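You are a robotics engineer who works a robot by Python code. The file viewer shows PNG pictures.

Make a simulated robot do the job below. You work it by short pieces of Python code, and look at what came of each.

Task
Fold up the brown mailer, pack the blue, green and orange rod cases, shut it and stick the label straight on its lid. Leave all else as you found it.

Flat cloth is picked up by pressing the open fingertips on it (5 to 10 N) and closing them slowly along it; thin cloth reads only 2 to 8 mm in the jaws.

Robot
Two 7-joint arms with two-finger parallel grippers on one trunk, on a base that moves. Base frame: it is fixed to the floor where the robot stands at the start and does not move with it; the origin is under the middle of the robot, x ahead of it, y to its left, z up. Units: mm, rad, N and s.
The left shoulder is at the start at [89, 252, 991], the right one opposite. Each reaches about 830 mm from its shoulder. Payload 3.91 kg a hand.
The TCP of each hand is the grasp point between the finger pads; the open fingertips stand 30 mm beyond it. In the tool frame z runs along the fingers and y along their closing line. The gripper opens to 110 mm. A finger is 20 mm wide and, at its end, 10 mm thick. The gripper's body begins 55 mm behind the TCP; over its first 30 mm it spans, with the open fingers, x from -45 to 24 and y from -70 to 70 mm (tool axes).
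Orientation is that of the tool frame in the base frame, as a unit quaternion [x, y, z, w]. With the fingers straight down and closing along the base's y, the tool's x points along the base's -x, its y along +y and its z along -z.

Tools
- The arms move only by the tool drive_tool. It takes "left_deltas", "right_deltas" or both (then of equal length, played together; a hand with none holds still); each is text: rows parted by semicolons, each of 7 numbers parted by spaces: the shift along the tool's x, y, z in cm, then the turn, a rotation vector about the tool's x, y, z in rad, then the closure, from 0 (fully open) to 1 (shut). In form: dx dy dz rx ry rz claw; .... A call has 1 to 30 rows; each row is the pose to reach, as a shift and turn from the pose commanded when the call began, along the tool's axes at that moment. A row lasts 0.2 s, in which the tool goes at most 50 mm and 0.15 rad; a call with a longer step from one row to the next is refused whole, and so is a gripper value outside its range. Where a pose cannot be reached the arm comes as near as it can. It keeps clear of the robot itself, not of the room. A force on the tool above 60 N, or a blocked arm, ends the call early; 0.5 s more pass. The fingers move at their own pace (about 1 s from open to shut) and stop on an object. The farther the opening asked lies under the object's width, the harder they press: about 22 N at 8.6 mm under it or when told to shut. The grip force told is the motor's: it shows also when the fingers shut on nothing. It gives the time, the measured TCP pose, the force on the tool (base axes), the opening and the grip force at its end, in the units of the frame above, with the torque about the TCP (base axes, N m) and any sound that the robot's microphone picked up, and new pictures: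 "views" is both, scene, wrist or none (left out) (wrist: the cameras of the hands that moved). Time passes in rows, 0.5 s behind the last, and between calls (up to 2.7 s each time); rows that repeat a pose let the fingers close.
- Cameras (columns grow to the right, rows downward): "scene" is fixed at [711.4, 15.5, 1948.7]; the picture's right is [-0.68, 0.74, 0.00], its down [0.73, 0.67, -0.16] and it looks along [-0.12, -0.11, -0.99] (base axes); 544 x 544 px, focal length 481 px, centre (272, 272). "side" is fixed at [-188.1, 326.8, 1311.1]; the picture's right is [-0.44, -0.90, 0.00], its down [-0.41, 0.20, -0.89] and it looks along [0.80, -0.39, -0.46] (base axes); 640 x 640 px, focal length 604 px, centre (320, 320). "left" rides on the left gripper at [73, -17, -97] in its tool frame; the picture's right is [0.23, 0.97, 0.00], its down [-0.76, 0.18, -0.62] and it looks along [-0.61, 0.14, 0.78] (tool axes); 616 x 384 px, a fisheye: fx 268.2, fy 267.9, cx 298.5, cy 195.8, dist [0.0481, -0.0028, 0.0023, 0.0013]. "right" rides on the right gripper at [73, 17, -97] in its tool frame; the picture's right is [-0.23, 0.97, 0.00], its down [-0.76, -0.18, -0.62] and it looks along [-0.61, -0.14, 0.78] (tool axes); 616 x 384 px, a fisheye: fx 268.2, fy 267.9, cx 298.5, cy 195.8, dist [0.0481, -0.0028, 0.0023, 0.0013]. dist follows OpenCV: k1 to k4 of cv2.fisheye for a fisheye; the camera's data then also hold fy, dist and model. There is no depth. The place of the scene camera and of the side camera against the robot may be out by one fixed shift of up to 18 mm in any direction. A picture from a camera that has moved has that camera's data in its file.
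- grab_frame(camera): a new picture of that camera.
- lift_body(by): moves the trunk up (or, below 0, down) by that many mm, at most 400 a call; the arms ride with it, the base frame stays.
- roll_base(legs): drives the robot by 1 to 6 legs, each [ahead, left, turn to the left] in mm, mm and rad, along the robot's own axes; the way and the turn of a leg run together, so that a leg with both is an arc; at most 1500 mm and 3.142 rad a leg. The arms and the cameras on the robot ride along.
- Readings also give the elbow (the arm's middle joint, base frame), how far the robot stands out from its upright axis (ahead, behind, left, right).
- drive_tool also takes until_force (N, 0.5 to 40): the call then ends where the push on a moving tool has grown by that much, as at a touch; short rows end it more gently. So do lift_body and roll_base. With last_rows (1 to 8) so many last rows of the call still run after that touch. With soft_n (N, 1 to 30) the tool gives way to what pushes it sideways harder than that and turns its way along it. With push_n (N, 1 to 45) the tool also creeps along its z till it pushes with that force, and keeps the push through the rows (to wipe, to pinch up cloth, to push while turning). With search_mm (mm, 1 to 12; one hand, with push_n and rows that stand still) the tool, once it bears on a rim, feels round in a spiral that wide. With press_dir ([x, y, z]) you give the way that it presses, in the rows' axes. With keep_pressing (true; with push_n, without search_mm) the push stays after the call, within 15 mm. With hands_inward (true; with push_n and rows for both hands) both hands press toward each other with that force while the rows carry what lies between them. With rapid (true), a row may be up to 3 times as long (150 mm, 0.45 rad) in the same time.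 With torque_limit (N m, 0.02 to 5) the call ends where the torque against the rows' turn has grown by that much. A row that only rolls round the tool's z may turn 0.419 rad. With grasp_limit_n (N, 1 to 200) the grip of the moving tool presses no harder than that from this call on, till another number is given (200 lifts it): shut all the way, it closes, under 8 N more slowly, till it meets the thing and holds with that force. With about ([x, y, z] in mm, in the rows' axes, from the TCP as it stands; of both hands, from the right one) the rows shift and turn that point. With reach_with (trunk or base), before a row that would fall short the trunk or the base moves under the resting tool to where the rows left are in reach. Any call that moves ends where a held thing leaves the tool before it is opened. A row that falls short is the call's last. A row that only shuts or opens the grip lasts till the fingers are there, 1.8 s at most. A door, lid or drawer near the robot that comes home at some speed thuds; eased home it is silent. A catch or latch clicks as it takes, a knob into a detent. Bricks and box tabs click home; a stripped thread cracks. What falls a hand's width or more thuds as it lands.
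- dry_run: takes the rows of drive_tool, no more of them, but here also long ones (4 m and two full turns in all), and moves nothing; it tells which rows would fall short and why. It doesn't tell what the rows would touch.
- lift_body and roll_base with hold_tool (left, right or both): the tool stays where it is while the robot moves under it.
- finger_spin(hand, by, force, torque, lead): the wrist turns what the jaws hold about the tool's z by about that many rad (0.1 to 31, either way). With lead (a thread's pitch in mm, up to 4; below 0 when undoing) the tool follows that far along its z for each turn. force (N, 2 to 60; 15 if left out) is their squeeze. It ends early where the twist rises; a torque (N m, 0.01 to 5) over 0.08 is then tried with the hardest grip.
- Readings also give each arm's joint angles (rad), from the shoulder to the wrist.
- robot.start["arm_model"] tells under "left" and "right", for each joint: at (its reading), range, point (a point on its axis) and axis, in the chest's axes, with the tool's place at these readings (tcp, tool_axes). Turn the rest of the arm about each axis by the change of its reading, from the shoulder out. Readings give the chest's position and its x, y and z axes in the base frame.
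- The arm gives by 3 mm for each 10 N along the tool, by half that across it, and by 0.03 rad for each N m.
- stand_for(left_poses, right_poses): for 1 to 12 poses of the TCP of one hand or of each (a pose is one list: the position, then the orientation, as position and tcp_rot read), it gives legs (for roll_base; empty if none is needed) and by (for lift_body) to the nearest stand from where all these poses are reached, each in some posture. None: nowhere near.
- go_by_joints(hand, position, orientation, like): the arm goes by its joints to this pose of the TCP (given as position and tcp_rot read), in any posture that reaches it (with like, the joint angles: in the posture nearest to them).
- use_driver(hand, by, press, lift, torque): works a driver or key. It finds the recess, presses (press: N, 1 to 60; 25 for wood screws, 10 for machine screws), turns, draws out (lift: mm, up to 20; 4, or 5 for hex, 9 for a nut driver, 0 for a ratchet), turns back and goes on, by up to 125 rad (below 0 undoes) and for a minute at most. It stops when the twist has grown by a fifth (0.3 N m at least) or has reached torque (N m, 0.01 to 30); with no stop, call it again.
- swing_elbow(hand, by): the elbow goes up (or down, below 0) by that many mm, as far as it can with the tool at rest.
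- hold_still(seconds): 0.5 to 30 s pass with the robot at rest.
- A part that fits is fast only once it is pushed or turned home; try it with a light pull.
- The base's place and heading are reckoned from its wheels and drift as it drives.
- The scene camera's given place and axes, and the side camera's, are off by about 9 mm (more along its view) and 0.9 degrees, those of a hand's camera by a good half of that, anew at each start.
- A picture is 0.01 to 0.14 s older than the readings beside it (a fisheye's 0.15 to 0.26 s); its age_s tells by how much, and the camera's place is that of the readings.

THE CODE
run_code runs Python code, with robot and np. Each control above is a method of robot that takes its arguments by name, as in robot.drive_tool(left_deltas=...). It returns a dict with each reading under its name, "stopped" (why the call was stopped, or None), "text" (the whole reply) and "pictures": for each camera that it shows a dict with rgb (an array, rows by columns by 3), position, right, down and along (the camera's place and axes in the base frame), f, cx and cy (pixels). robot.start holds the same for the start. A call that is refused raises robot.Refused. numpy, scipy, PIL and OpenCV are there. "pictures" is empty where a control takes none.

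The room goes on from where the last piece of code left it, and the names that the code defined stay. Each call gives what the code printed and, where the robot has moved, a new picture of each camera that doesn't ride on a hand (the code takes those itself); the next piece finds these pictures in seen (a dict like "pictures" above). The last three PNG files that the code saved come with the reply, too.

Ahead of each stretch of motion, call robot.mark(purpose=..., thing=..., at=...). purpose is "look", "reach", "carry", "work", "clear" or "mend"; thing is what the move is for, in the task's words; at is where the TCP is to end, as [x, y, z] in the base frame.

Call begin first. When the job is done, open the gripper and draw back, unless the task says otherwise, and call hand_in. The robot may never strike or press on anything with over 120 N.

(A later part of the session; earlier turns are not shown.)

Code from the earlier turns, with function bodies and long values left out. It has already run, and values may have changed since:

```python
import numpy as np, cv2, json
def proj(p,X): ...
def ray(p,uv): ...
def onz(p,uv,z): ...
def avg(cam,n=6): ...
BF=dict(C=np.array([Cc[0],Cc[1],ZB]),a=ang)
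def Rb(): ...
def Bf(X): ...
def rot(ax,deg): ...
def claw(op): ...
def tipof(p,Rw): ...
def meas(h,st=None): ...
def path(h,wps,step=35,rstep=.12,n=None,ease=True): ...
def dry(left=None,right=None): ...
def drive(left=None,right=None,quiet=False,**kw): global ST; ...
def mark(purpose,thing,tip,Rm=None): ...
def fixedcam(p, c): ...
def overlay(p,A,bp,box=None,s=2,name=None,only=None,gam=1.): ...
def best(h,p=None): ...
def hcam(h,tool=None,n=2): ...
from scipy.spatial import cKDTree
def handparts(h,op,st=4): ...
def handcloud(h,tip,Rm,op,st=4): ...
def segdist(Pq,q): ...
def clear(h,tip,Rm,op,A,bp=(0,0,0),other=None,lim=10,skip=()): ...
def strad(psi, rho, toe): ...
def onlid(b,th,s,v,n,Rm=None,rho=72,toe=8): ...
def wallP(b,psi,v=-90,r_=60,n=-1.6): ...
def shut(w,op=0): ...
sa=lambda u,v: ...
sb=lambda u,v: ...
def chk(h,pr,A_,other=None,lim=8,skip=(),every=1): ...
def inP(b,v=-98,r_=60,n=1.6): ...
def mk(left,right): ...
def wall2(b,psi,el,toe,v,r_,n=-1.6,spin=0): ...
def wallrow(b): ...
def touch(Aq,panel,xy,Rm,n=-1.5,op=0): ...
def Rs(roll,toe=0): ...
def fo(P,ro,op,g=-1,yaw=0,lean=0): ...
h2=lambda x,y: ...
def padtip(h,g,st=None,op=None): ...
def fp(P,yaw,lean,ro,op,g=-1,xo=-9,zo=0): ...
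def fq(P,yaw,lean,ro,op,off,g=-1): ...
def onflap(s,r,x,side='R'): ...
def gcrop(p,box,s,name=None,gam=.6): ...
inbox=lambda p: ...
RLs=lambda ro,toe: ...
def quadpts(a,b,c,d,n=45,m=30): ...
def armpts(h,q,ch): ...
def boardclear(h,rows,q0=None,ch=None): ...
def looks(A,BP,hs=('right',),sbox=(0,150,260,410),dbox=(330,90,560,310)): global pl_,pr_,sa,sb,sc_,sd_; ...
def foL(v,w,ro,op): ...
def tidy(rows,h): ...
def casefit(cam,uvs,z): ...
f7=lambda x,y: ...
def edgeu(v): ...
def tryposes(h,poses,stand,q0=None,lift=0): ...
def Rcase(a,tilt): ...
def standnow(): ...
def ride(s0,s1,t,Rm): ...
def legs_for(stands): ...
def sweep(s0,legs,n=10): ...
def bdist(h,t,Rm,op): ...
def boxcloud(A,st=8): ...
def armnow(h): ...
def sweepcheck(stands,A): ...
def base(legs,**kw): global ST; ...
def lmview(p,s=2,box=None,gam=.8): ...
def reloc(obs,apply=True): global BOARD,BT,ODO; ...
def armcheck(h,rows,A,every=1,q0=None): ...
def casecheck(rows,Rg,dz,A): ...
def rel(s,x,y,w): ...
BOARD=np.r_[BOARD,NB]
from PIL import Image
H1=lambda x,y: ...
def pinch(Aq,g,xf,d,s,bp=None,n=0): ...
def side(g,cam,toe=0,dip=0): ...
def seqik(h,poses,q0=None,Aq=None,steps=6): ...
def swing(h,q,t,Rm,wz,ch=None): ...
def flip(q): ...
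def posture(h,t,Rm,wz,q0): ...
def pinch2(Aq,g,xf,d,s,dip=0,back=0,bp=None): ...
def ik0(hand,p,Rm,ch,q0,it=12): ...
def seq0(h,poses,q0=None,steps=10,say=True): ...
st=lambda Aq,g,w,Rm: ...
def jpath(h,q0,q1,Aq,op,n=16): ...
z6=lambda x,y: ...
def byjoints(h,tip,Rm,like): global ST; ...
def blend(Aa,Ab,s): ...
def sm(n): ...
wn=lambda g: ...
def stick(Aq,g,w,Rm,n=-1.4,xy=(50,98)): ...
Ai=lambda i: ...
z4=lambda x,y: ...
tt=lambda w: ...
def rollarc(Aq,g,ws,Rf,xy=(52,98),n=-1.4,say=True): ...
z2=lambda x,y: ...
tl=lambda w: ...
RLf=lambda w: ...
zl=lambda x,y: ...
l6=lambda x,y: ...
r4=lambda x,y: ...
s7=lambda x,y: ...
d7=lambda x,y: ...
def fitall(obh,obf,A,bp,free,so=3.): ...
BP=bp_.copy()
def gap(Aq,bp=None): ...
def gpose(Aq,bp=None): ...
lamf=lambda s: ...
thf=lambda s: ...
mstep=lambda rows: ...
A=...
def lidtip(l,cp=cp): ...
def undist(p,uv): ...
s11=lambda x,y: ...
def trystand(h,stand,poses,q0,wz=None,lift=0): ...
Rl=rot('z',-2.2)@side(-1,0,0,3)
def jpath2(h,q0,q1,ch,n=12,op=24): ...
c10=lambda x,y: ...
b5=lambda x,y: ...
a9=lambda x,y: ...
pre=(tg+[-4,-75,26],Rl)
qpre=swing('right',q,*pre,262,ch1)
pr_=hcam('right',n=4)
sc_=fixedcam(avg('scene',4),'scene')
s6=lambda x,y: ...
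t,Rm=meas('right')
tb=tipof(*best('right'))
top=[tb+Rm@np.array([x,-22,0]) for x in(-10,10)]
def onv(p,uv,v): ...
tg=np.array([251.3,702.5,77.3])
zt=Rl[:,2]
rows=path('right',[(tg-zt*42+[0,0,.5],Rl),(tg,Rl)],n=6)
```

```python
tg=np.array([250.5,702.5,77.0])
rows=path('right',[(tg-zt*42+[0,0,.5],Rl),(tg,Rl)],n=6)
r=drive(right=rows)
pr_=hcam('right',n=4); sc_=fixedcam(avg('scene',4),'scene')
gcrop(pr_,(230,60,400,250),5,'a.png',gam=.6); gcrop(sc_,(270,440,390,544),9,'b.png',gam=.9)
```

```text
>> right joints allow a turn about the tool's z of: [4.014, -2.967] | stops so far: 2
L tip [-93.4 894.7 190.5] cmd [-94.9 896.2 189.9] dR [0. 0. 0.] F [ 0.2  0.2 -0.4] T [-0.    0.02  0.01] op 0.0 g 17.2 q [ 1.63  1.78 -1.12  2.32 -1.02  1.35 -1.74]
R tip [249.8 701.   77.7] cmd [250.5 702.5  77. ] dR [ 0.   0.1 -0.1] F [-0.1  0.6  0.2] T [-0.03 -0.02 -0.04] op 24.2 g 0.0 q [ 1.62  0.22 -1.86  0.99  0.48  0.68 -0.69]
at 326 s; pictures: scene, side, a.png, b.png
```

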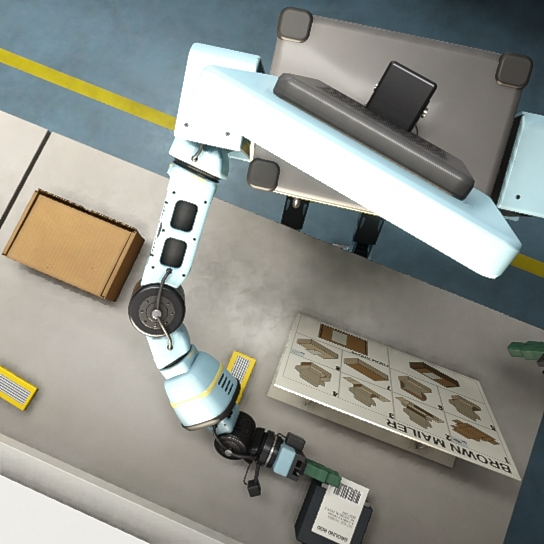

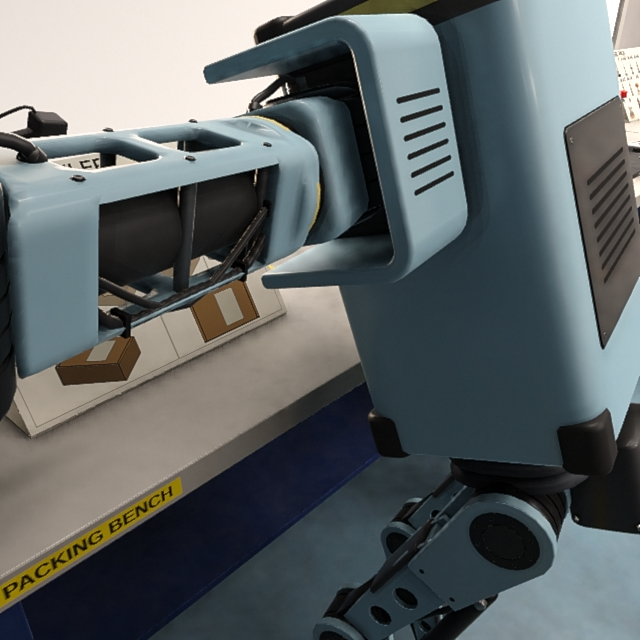

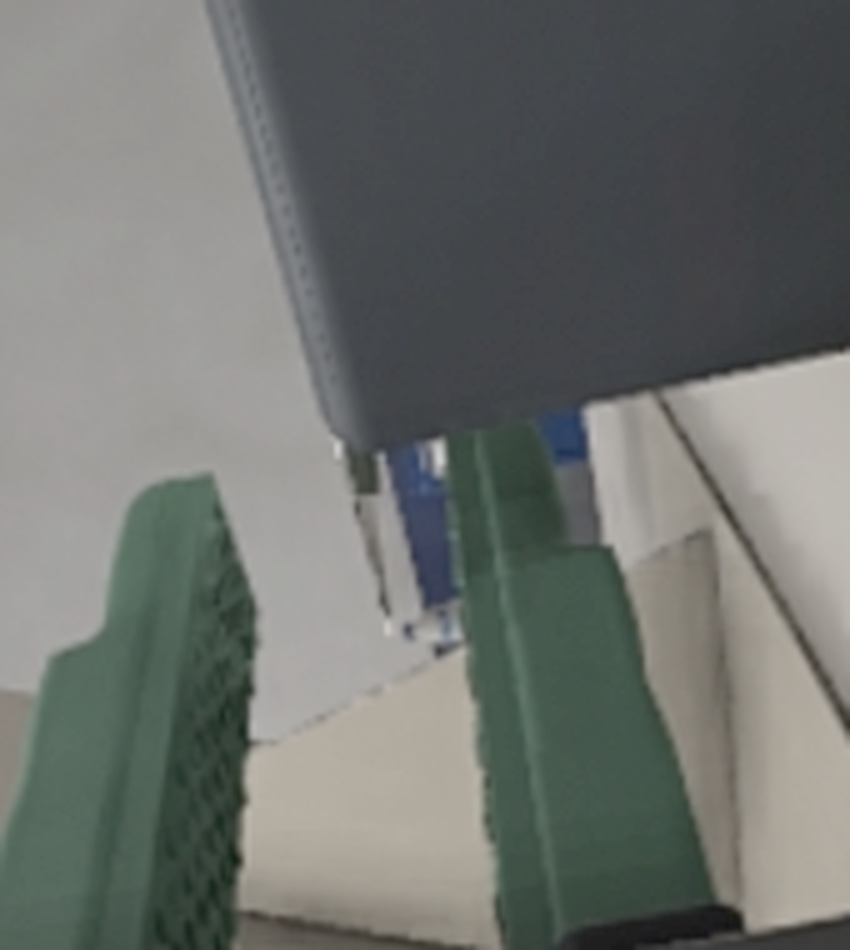

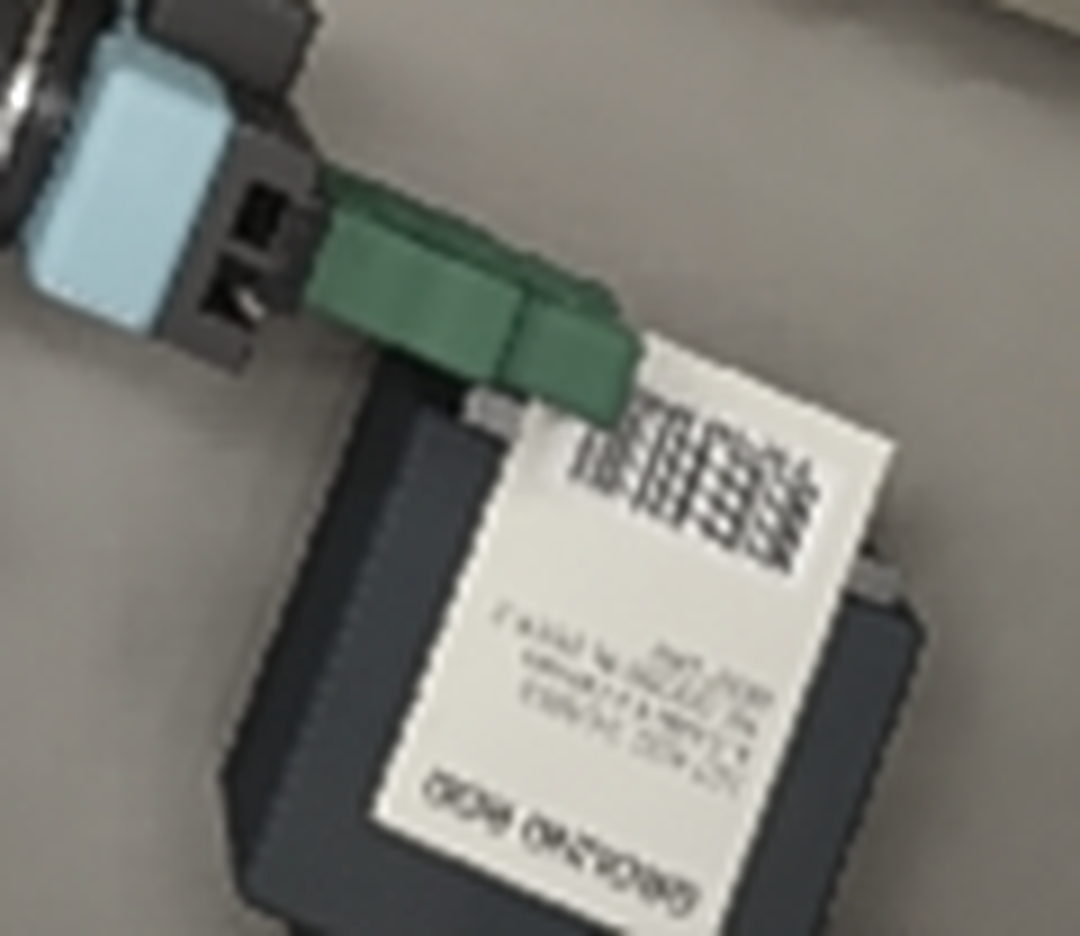

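```python
t1=tg+zt*1.5+[0,0,-.5]
r=drive(right=[(t1,Rl,claw(24)),(t1,Rl,1.)])
ul=rot('z',-2.2)@np.array([1.,0,0])
rows=[(t1-ul*a+[0,0,b],Rl,1.) for a,b in ((2,1.5),(5,4),(9,7),(13,11),(16,16))]
mark('work','label',*rows[-1][:2])
r=drive(right=rows,until_force=12)
pr_=hcam('right',n=4); sc_=fixedcam(avg('scene',4),'scene')
gcrop(pr_,(200,0,450,250),4,'a.png',gam=.6); gcrop(sc_,(270,440,390,544),9,'b.png',gam=.9)
```

```text
>> right joints allow a turn about the tool's z of: [4.014, -2.967] | stops so far: 2
L tip [-93.4 894.8 190.6] cmd [-94.9 896.2 189.9] dR [0. 0. 0.] F [-0.3  0.5 -0.1] T [ 0.03 -0.    0.05] op 0.0 g 17.1 q [ 1.63  1.78 -1.12  2.32 -1.02  1.35 -1.74]
R tip [251.  703.3  75.7] cmd [250.6 704.   76.4] dR [ 0.2  0.  -0.1] F [-0.2  0.4 -0.1] T [ 0.02 -0.02 -0.05] op 0.0 g 21.2 q [ 1.62  0.21 -1.86  0.98  0.48  0.68 -0.69]
  >> right joints allow a turn about the tool's z of: [4.014, -3.142] | stops so far: 2
L tip [-93.4 895.  190.5] cmd [-94.9 896.2 189.9] dR [0. 0. 0.] F [-0.1  0.  -0.4] T [ 0.    0.05 -0.01] op 0.0 g 17.3 q [ 1.63  1.78 -1.12  2.32 -1.02  1.36 -1.74]
R tip [234.9 703.8  93.3] cmd [234.6 704.6  92.4] dR [ 0.1  0.2 -0.1] F [-0.1  0.5 -0.6] T [-0.03 -0.02 -0.01] op 0.0 g 21.2 q [ 1.66  0.27 -1.86  1.13  0.53  0.59 -0.74]
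at 328 s; pictures: scene, side, a.png, b.png
```

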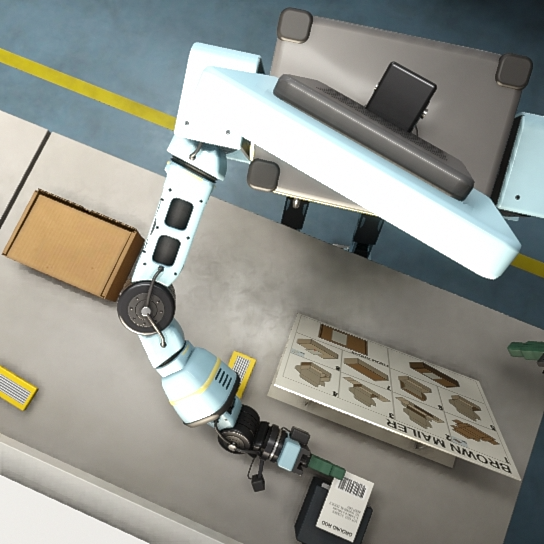

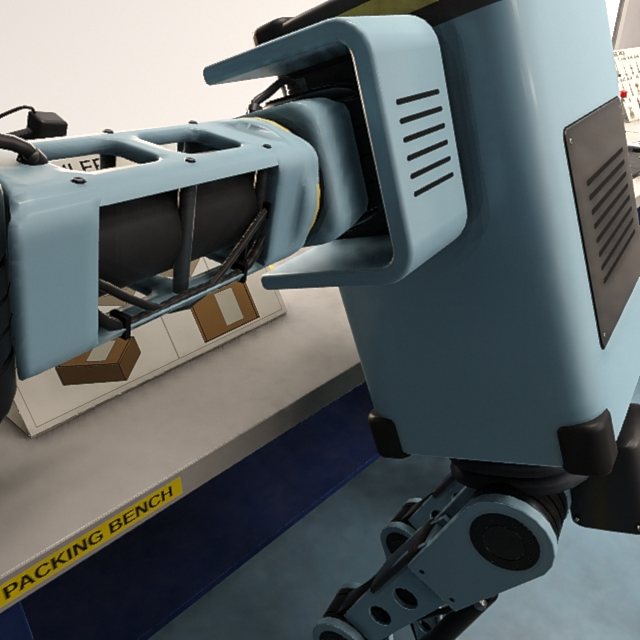

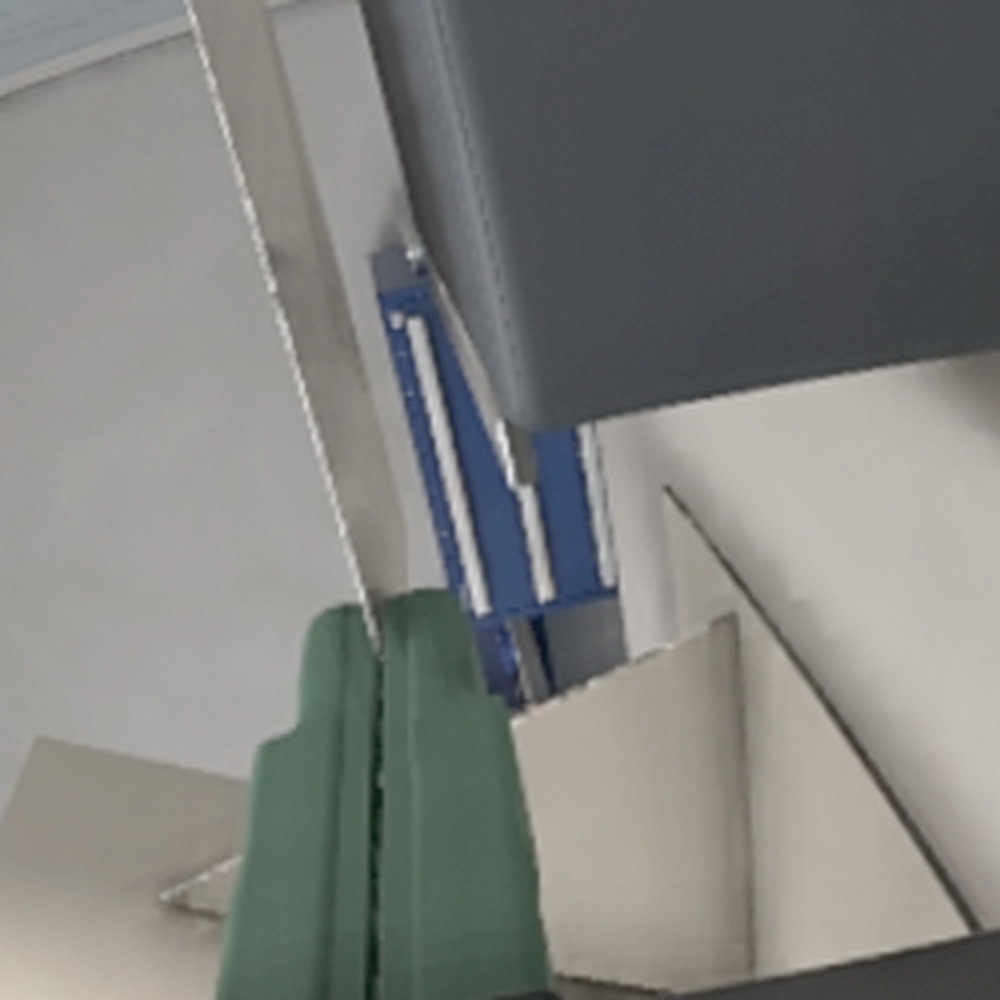

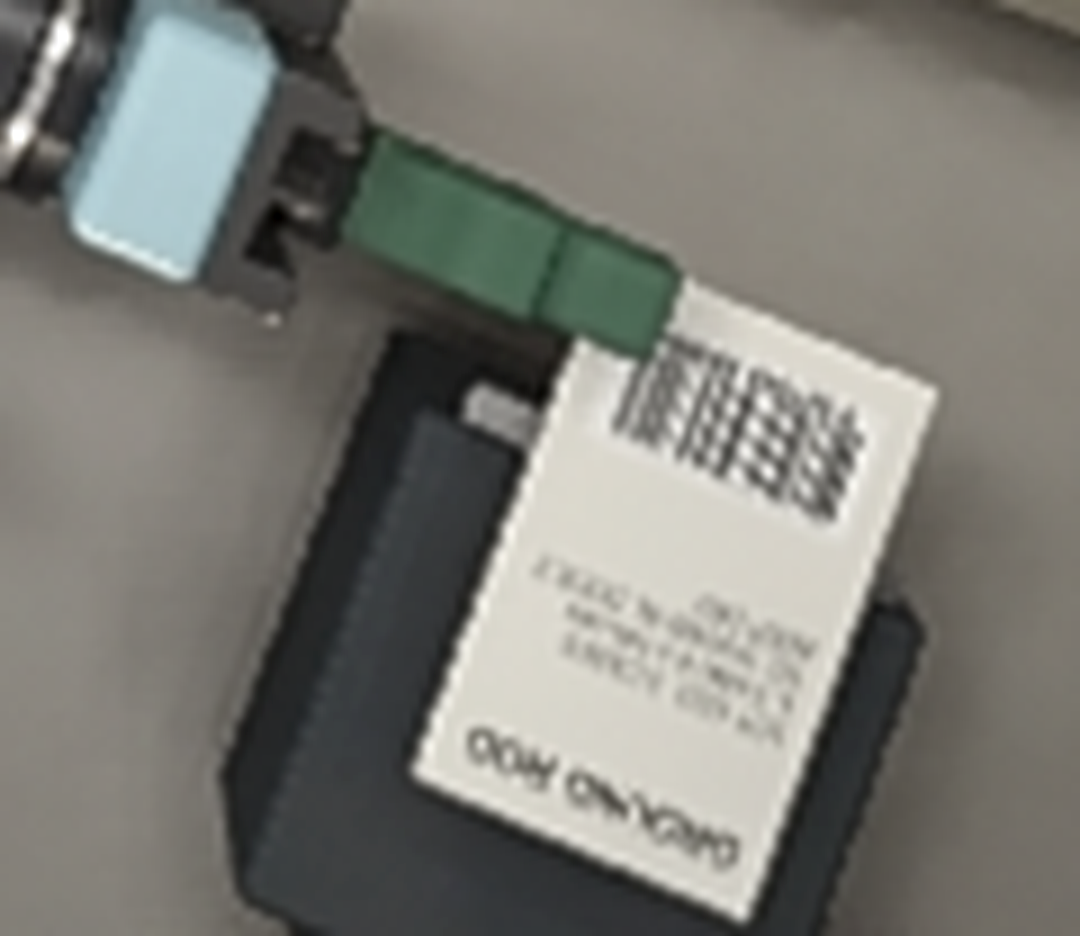

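```python
s9=lambda x,y:np.array([270+x/9,440+y/9])
tb,Rw=best('right'); tb=tipof(tb,Rw); Rm=Rb().T@Rw
def onplane(p,uv,P,n):
    o=Bf(p['position']); d=Rb().T@ray(p,uv); return o+d*((P-o)@n)/(d@n)
C3=np.array([onplane(sc_,s9(*q),tb,Rm[:,1]) for q in [(938,388),(748,924),(410,771)]])+[1,-1.4,0]
loc=(C3-tb)@Rm; print(loc.round(1))
e1=loc[1]-loc[0]; e2=loc[1]-loc[2]; print(np.linalg.norm(e1),np.degrees(np.arctan2(e1[2],e1[0])),np.linalg.norm(e2),np.degrees(np.arctan2(-e2[0],e2[2])))
LABT=np.array([loc[2]-(loc[1]-loc[0]),loc[0],loc[1],loc[2]])  # near-right, near-left, far-left, far-right in the tool frame, from the tip
print(LABT.round(1))
S0=standnow(); S2=np.array([-400,130,0.])
Rt=rot('z',S0[2]-.7)@side(-1,0,0,3); tt_=rel(S0,385,-195,150); print(tt_)
rows=path('right',[((236,655,118),Rl),((232,520,142),rot('z',2)@Rl),((178,412,150),rot('z',6)@Rl),(tt_,Rt)],step=44)
BB=cKDTree((BOARD-BF['C'])@Rb())
gl=np.array([LABT[0]+a*(LABT[1]-LABT[0])+b*(LABT[3]-LABT[0]) for a in np.linspace(0,1,8) for b in np.linspace(0,1,10)])
print([(r_[0].round().tolist(),round(BB.query(gl@r_[1].T+r_[0])[0].min())) for r_ in rows]); o=armcheck('right',rows,A); print(o[:,:4].T); seq0('right',rows[2::3]+rows[-1:]); dry(right=rows);
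```

```text
[[-8.100e+00  1.000e-01  6.110e+01]
 [ 1.069e+02  1.000e-01  6.310e+01]
 [ 1.063e+02  1.000e-01 -1.460e+01]]
114.96473142871564 0.9658248556893393 77.61170686305566 -0.44046760015792413
[[-8.700e+00  1.000e-01 -1.650e+01]
 [-8.100e+00  1.000e-01  6.110e+01]
 [ 1.069e+02  1.000e-01  6.310e+01]
 [ 1.063e+02  1.000e-01 -1.460e+01]]
[ 71.93669371 375.26528541 150.        ]
[([236.0, 682.0, 106.0], 109), ([236.0, 656.0, 118.0], 114), ([236.0, 627.0, 125.0], 116), ([235.0, 594.0, 132.0], 118), ([234.0, 557.0, 138.0], 119), ([232.0, 520.0, 142.0], 119), ([223.0, 480.0, 146.0], 110), ([204.0, 442.0, 149.0], 93), ([182.0, 415.0, 150.0], 80), ([159.0, 399.0, 150.0], 71), ([131.0, 387.0, 150.0], 67), ([102.0, 379.0, 150.0], 69), ([72.0, 375.0, 150.0], 69)]
box arm/hand 33 33 board arm/hand 61 61 ik 0 q [ 1.99  1.29 -2.19  1.95  0.15  0.93 -0.62] el [-99. -20. 320.]
[[142 140 136 131 123 115 105  92  80  69  55  42  33]
 [305 284 260 233 205 179 151 121  96  76  57  42  33]
 [ 61  77  98 124 154 186 219 247 266 277 284 288 290]
 [ 61  69  73  76  88 112 111 114 120 123 127 130 132]]
[236 627 125] d540 e0/0.00 board fa98 h73 low66 el [ 59 186 268] q [ 1.76  0.49 -1.9   1.34  0.51  0.63 -0.7 ]
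[232 520 142] d520 e0/0.00 board fa186 h110 low83 el [ 33 111 295] q [ 1.84  0.73 -1.99  1.45  0.44  0.79 -0.64]
[182 415 150] d489 e0/0.00 board fa266 h119 low91 el [-21  38 315] q [ 1.93  1.   -2.09  1.6   0.31  0.96 -0.61]
[102 379 150] d434 e0/0.00 board fa288 h130 low91 el [-78  -8 320] q [ 1.98  1.22 -2.16  1.85  0.2   0.95 -0.62]
[ 72 375 150] d410 e0/0.00 board fa290 h131 low91 el [-99 -20 320] q [ 1.99  1.29 -2.18  1.95  0.15  0.93 -0.62]
every row is in reach
at 328 s; pictures: scene, side
```

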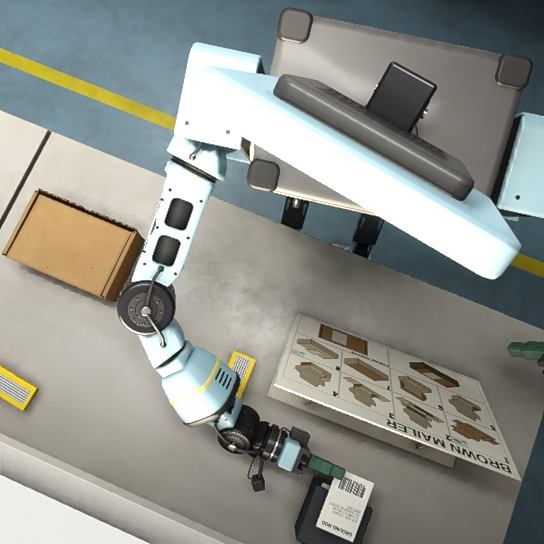

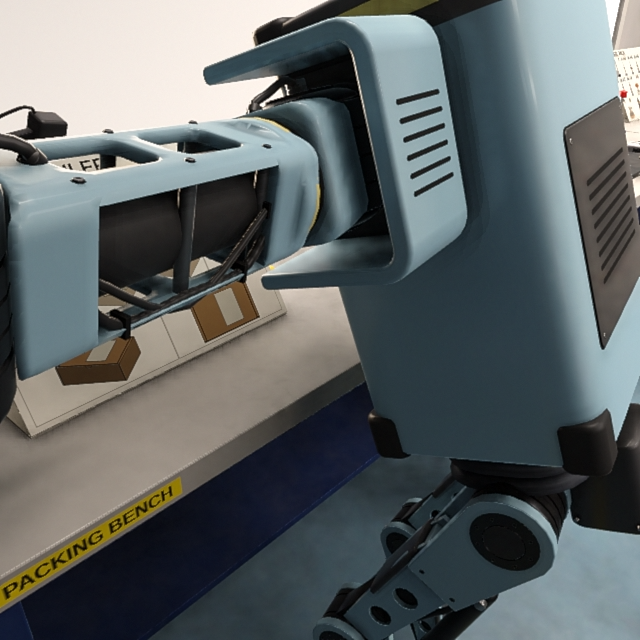

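```python
tt_=rel(S0,385,-195,182)
rows=path('right',[((236,655,118),Rl),((233,520,152),rot('z',2)@Rl),((182,410,174),rot('z',6)@Rl),(tt_,Rt)],step=44)
print(min(round(BB.query(gl@r_[1].T+r_[0])[0].min()) for r_ in rows)); o=armcheck('right',rows,A)
mark('carry','label',(-42,-37,95),side(-1,-11,0,0))
r=drive(right=rows)
legs=sweepcheck([tuple(S2)],A); print(legs)
sc_=fixedcam(avg('scene',4),'scene'); gcrop(sc_,(130,280,270,410),7,'b.png',gam=1.)
```

```text
69
box arm/hand 63 63 board arm/hand 61 61 ik 0 q [ 2.09  1.33 -2.2   1.99  0.13  0.92 -0.52] el [-110.  -25.  330.]
  >> right joints allow a turn about the tool's z of: [3.665, -2.618] | stops so far: 2
L tip [-93.2 895.1 190.3] cmd [-94.9 896.2 189.9] dR [0. 0. 0.] F [-0.5  0.4 -0.2] T [-0.01  0.   -0.01] op 0.0 g 17.1 q [ 1.64  1.78 -1.12  2.32 -1.01  1.36 -1.74]
R tip [ 73.  375.2 181.5] cmd [ 71.9 375.3 182. ] dR [ 0.1  0.  -0.1] F [-0.7 -0.   0.1] T [0.   0.   0.04] op 0.0 g 20.7 q [ 2.07  1.34 -2.17  2.    0.12  0.91 -0.52]
[-340.0, 479.0, 7.0] r el[-121, -70, 327] tip[66, 331, 182] box 54/58 board 330/175 l el[-403, 1057, 355] tip[-94, 854, 190] box 638/723 board 194/135
[-344.0, 439.0, 6.0] r el[-133, -112, 327] tip[59, 286, 182] box 54/57 board 369/220 l el[-400, 1019, 355] tip[-94, 811, 190] box 605/681 board 192/135
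[-349.0, 400.0, 5.0] r el[-146, -154, 327] tip[52, 242, 182] box 54/51 board 339/265 l el[-398, 980, 355] tip[-94, 769, 190] box 573/640 board 192/136
[-355.0, 362.0, 5.0] r el[-159, -196, 327] tip[44, 198, 182] box 55/49 board 308/310 l el[-396, 942, 355] tip[-95, 727, 190] box 542/598 board 193/137
[-361.0, 323.0, 4.0] r el[-172, -237, 327] tip[36, 154, 182] box 55/50 board 278/282 l el[-394, 904, 355] tip[-96, 685, 190] box 513/557 board 194/138
[-368.0, 284.0, 3.0] r el[-187, -278, 327] tip[27, 110, 182] box 55/50 board 253/256 l el[-393, 865, 355] tip[-98, 642, 190] box 485/516 board 196/140
[-375.0, 245.0, 2.0] r el[-201, -319, 327] tip[17, 66, 182] box 61/50 board 232/236 l el[-393, 827, 355] tip[-101, 600, 190] box 458/475 board 198/142
[-383.0, 207.0, 2.0] r el[-217, -360, 327] tip[7, 22, 182] box 81/50 board 219/222 l el[-393, 788, 355] tip[-104, 558, 190] box 434/435 board 201/145
[-391.0, 168.0, 1.0] r el[-232, -401, 327] tip[-4, -22, 182] box 110/50 board 212/215 l el[-393, 750, 355] tip[-107, 516, 190] box 412/395 board 204/148
[-400.0, 130.0, 0.0] r el[-249, -441, 327] tip[-15, -65, 182] box 144/63 board 213/208 l el[-394, 712, 355] tip[-112, 473, 190] box 393/356 board 207/156
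[[-90.14370679598471, -382.77028324073416, -0.13267946100731542]]
at 331 s; pictures: scene, side, b.png
```

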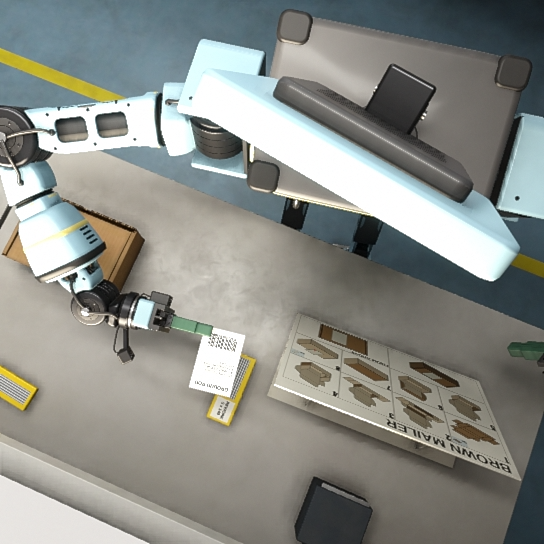

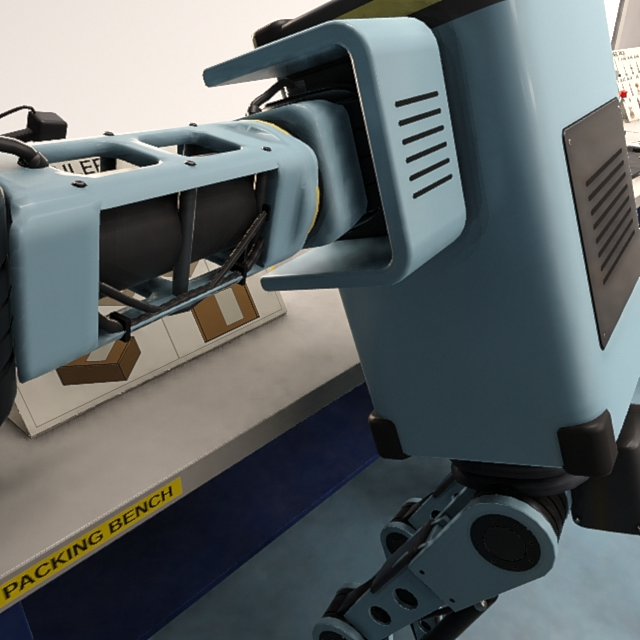

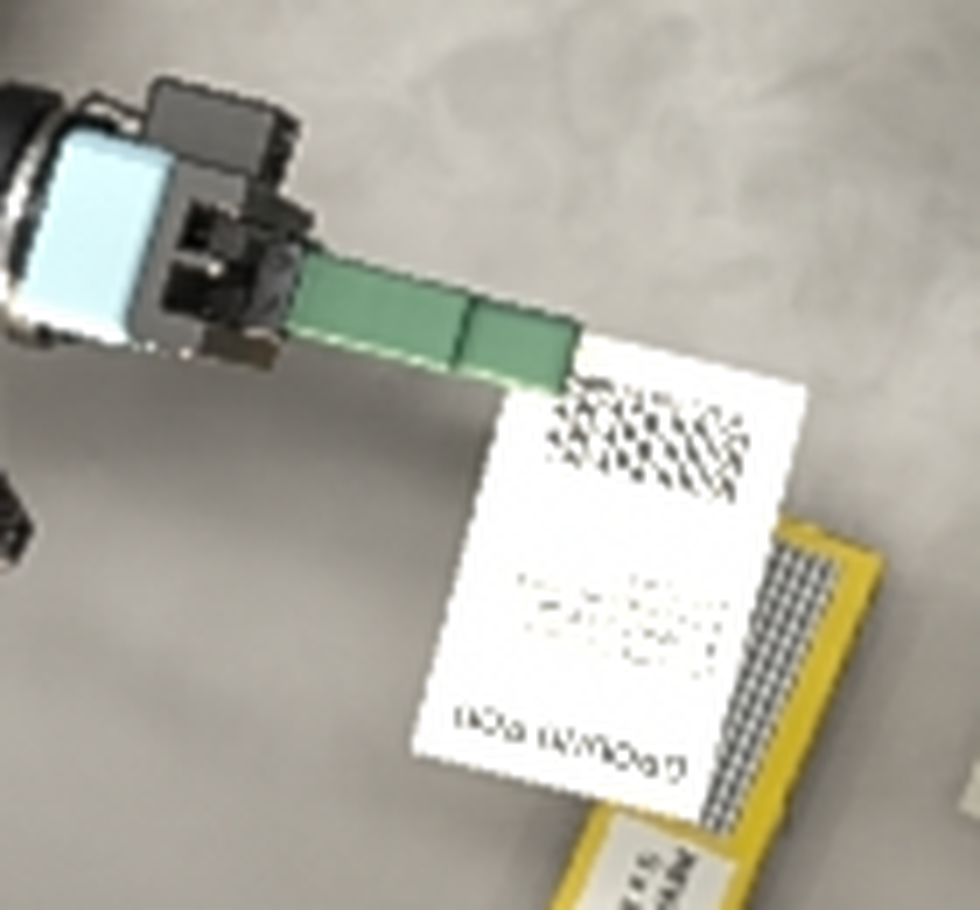

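```python
b7=lambda x,y:np.array([130+x/7,280+y/7])
tb,Rw=best('right'); tb=tipof(tb,Rw); Rm=Rb().T@Rw
C3=np.array([onplane(sc_,b7(*q),tb,Rm[:,1]) for q in [(808,386),(701,824),(410,752)]]); loc=(C3-tb)@Rm; print(loc.round(1))
e1=loc[1]-loc[0]; e2=loc[1]-loc[2]; print(np.linalg.norm(e1),np.degrees(np.arctan2(e1[2],e1[0])),np.linalg.norm(e2),np.degrees(np.arctan2(-e2[0],e2[2])))
r=base(legs)
looks(A,BP,hs=('left','right'))
```

```text
[[ -9.2  -0.   63. ]
 [106.    0.   64.8]
 [106.7   0.  -12.5]]
115.26350478292026 0.9245676269646146 77.27198534442995 0.4784558882123996
  >> stops so far: 2
stand [-402.   119.5    0. ]
L tip [-112.3  466.6  189.8] cmd [-112.5  467.   190.5] dR [0. 0. 0.] F [ 0.6 -0.4  0.2] T [-0.02  0.03  0.01] op 0.0 g 17.3 q [ 1.64  1.78 -1.12  2.32 -1.01  1.36 -1.74]
R tip [-16.2 -72.7 181.1] cmd [-16.4 -72.9 181.3] dR [0. 0. 0.] F [ 1.1  0.2 -0.4] T [-0.01  0.   -0.03] op 0.0 g 21.4 q [ 2.07  1.34 -2.17  2.    0.12  0.91 -0.52]
at 335 s; pictures: scene, side, a.png, b.png, c.png
```

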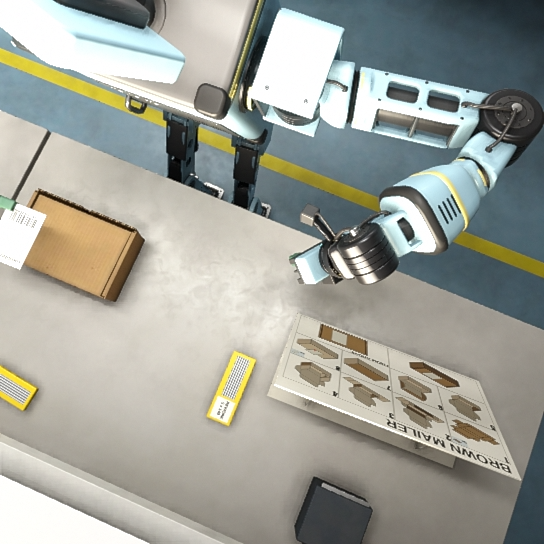

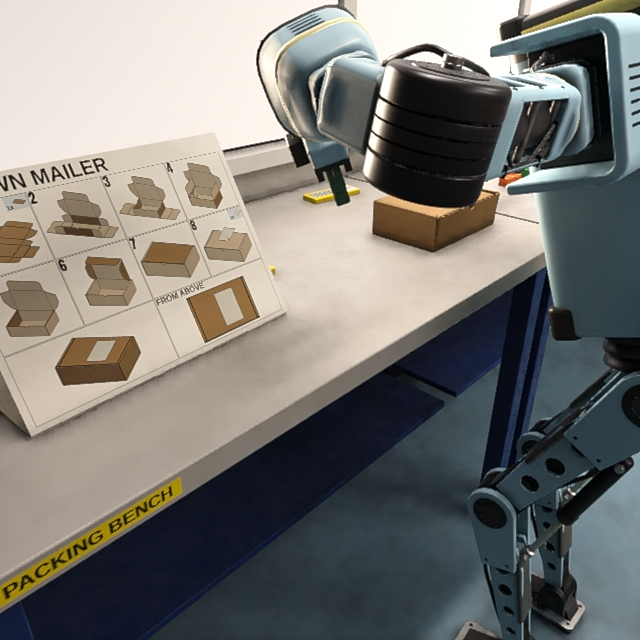

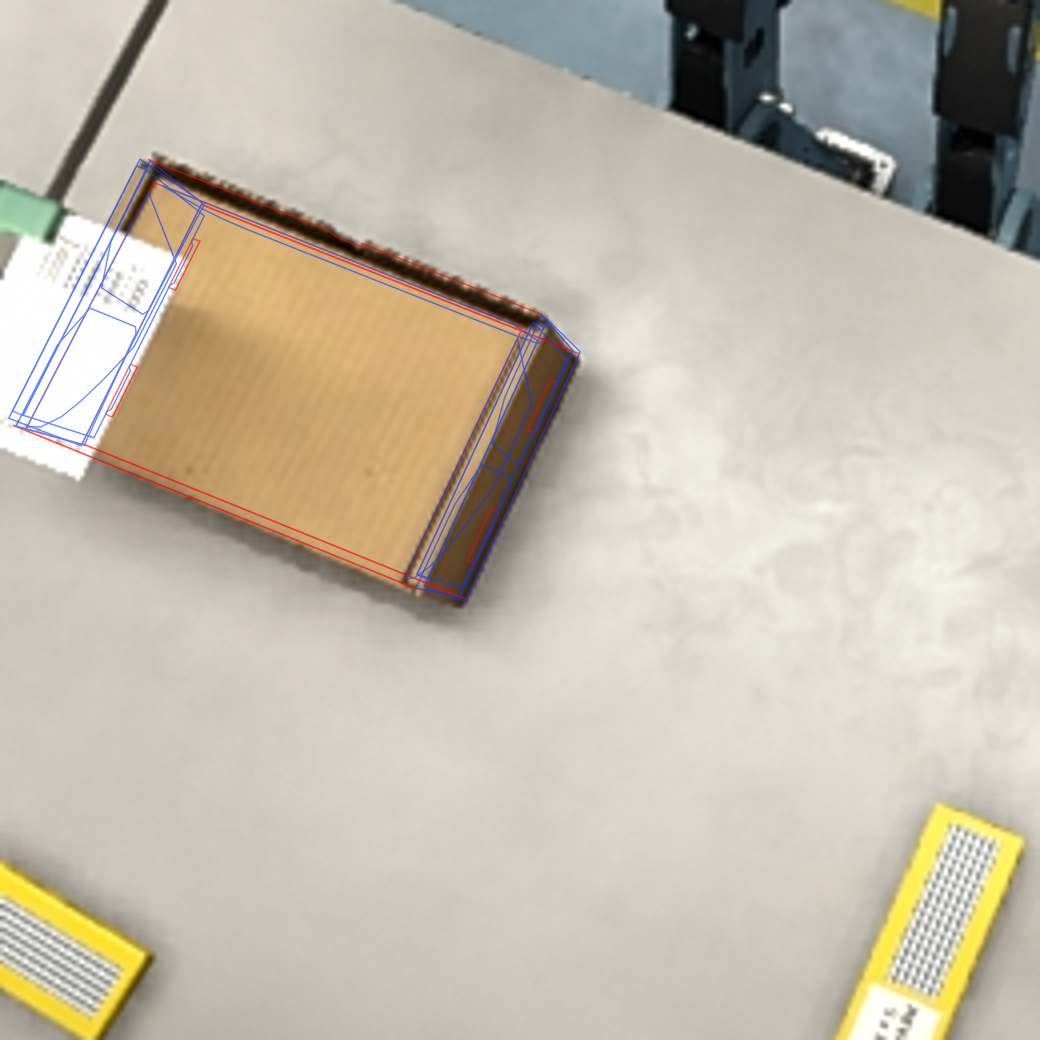

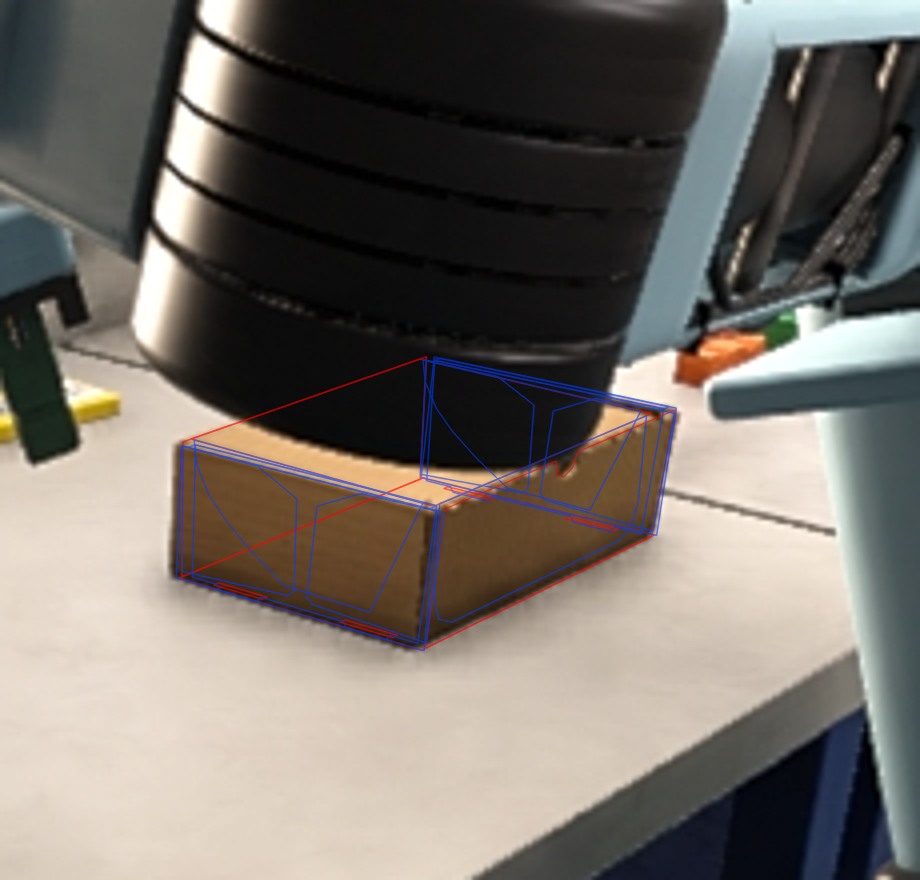

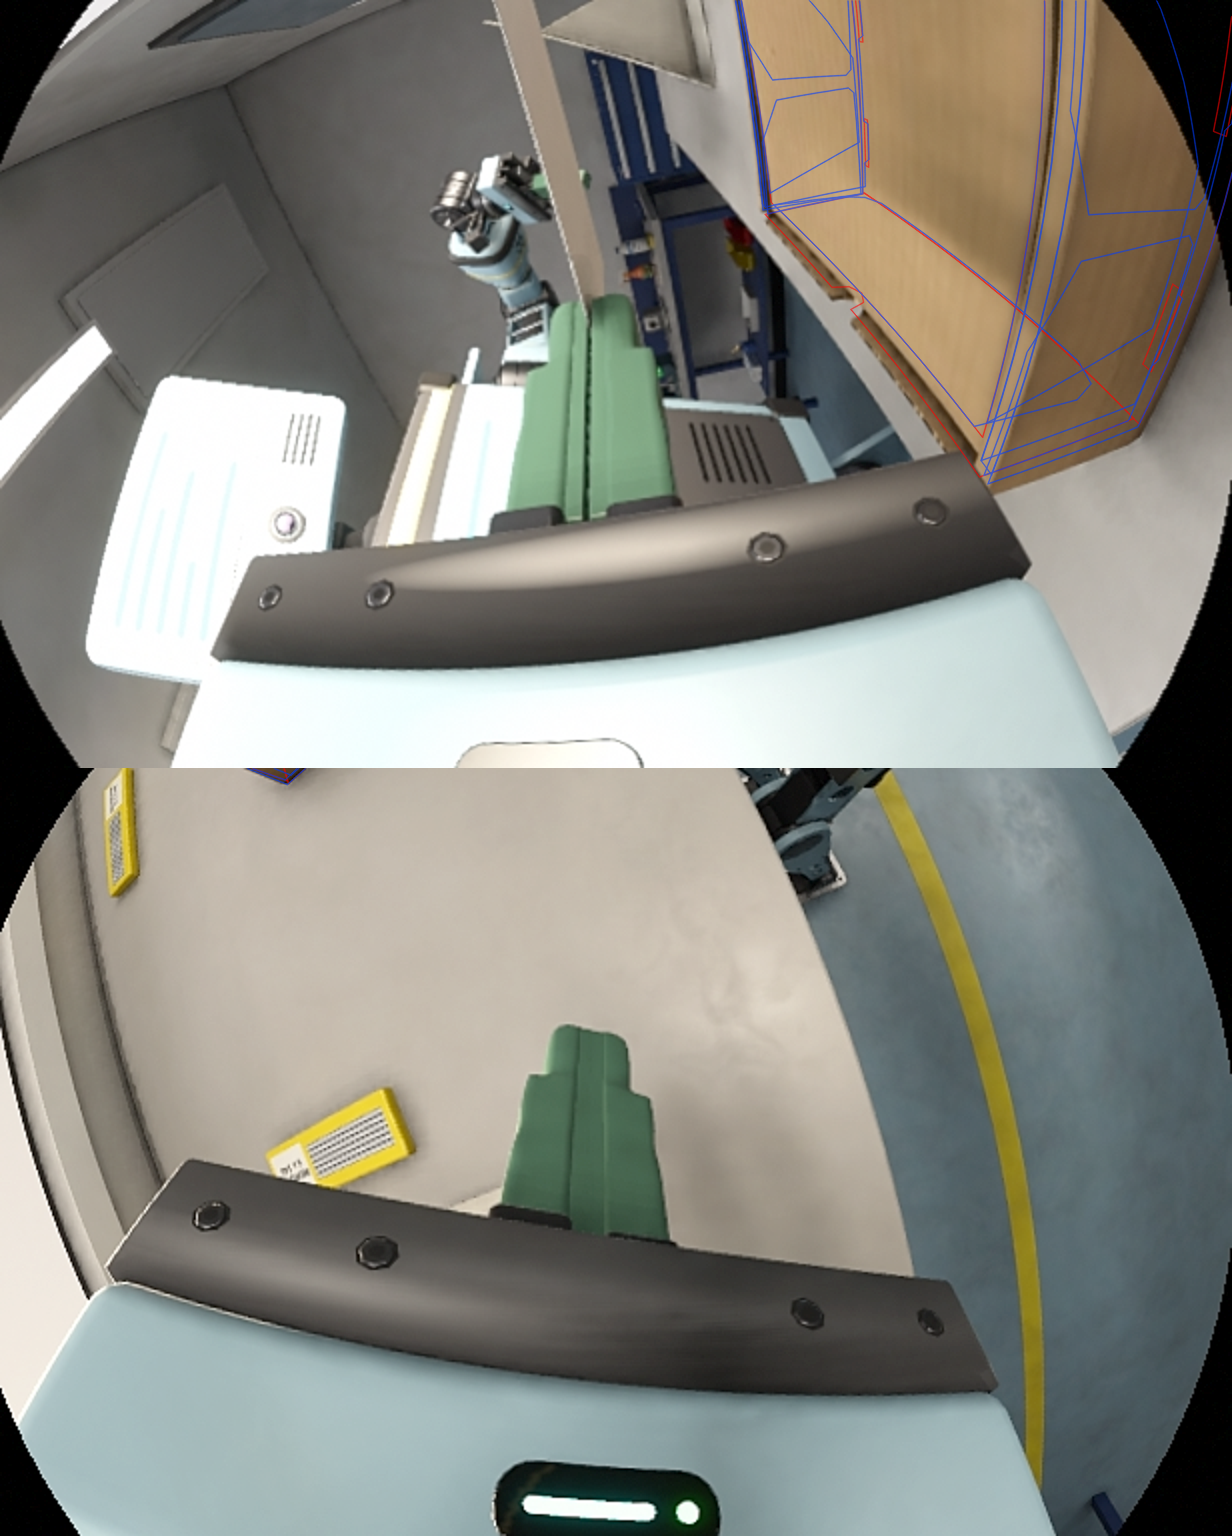

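```python
LABT=np.array([[-8.4,0,-14.2],[-8.8,0,62.0],[105.5,0,63.2],[105.9,0,-13.0]]); LABT[:,2]+=np.array([0,0,.3,.3])
sc_=fixedcam(avg('scene',6),'scene'); pr_=hcam('right',n=4)
gcrop(sc_,(0,175,160,310),7,'a.png',gam=1.); overlay(pr_,A,BP,(350,60,616,270),4,'b.png',gam=.8); gcrop(pr_,(350,60,616,270),4,'c.png',gam=.8)
tb,Rw=best('right'); tb=tipof(tb,Rw); Rm=Rb().T@Rw; Lw=LABT@Rm.T+tb
print(Lw.round(1)); print(((proj(sc_,Lw@Rb().T+BF['C'])-[0,175])*7).round())
```

```text
[[-25.  -87.  182. ]
 [-24.5 -10.9 178.2]
 [ 89.8 -10.8 178.5]
 [ 89.3 -86.9 182.3]]
[[  62.  159.]
 [ 317.  261.]
 [ 132.  641.]
 [-128.  537.]]
at 335 s; pictures: a.png, b.png, c.png
```

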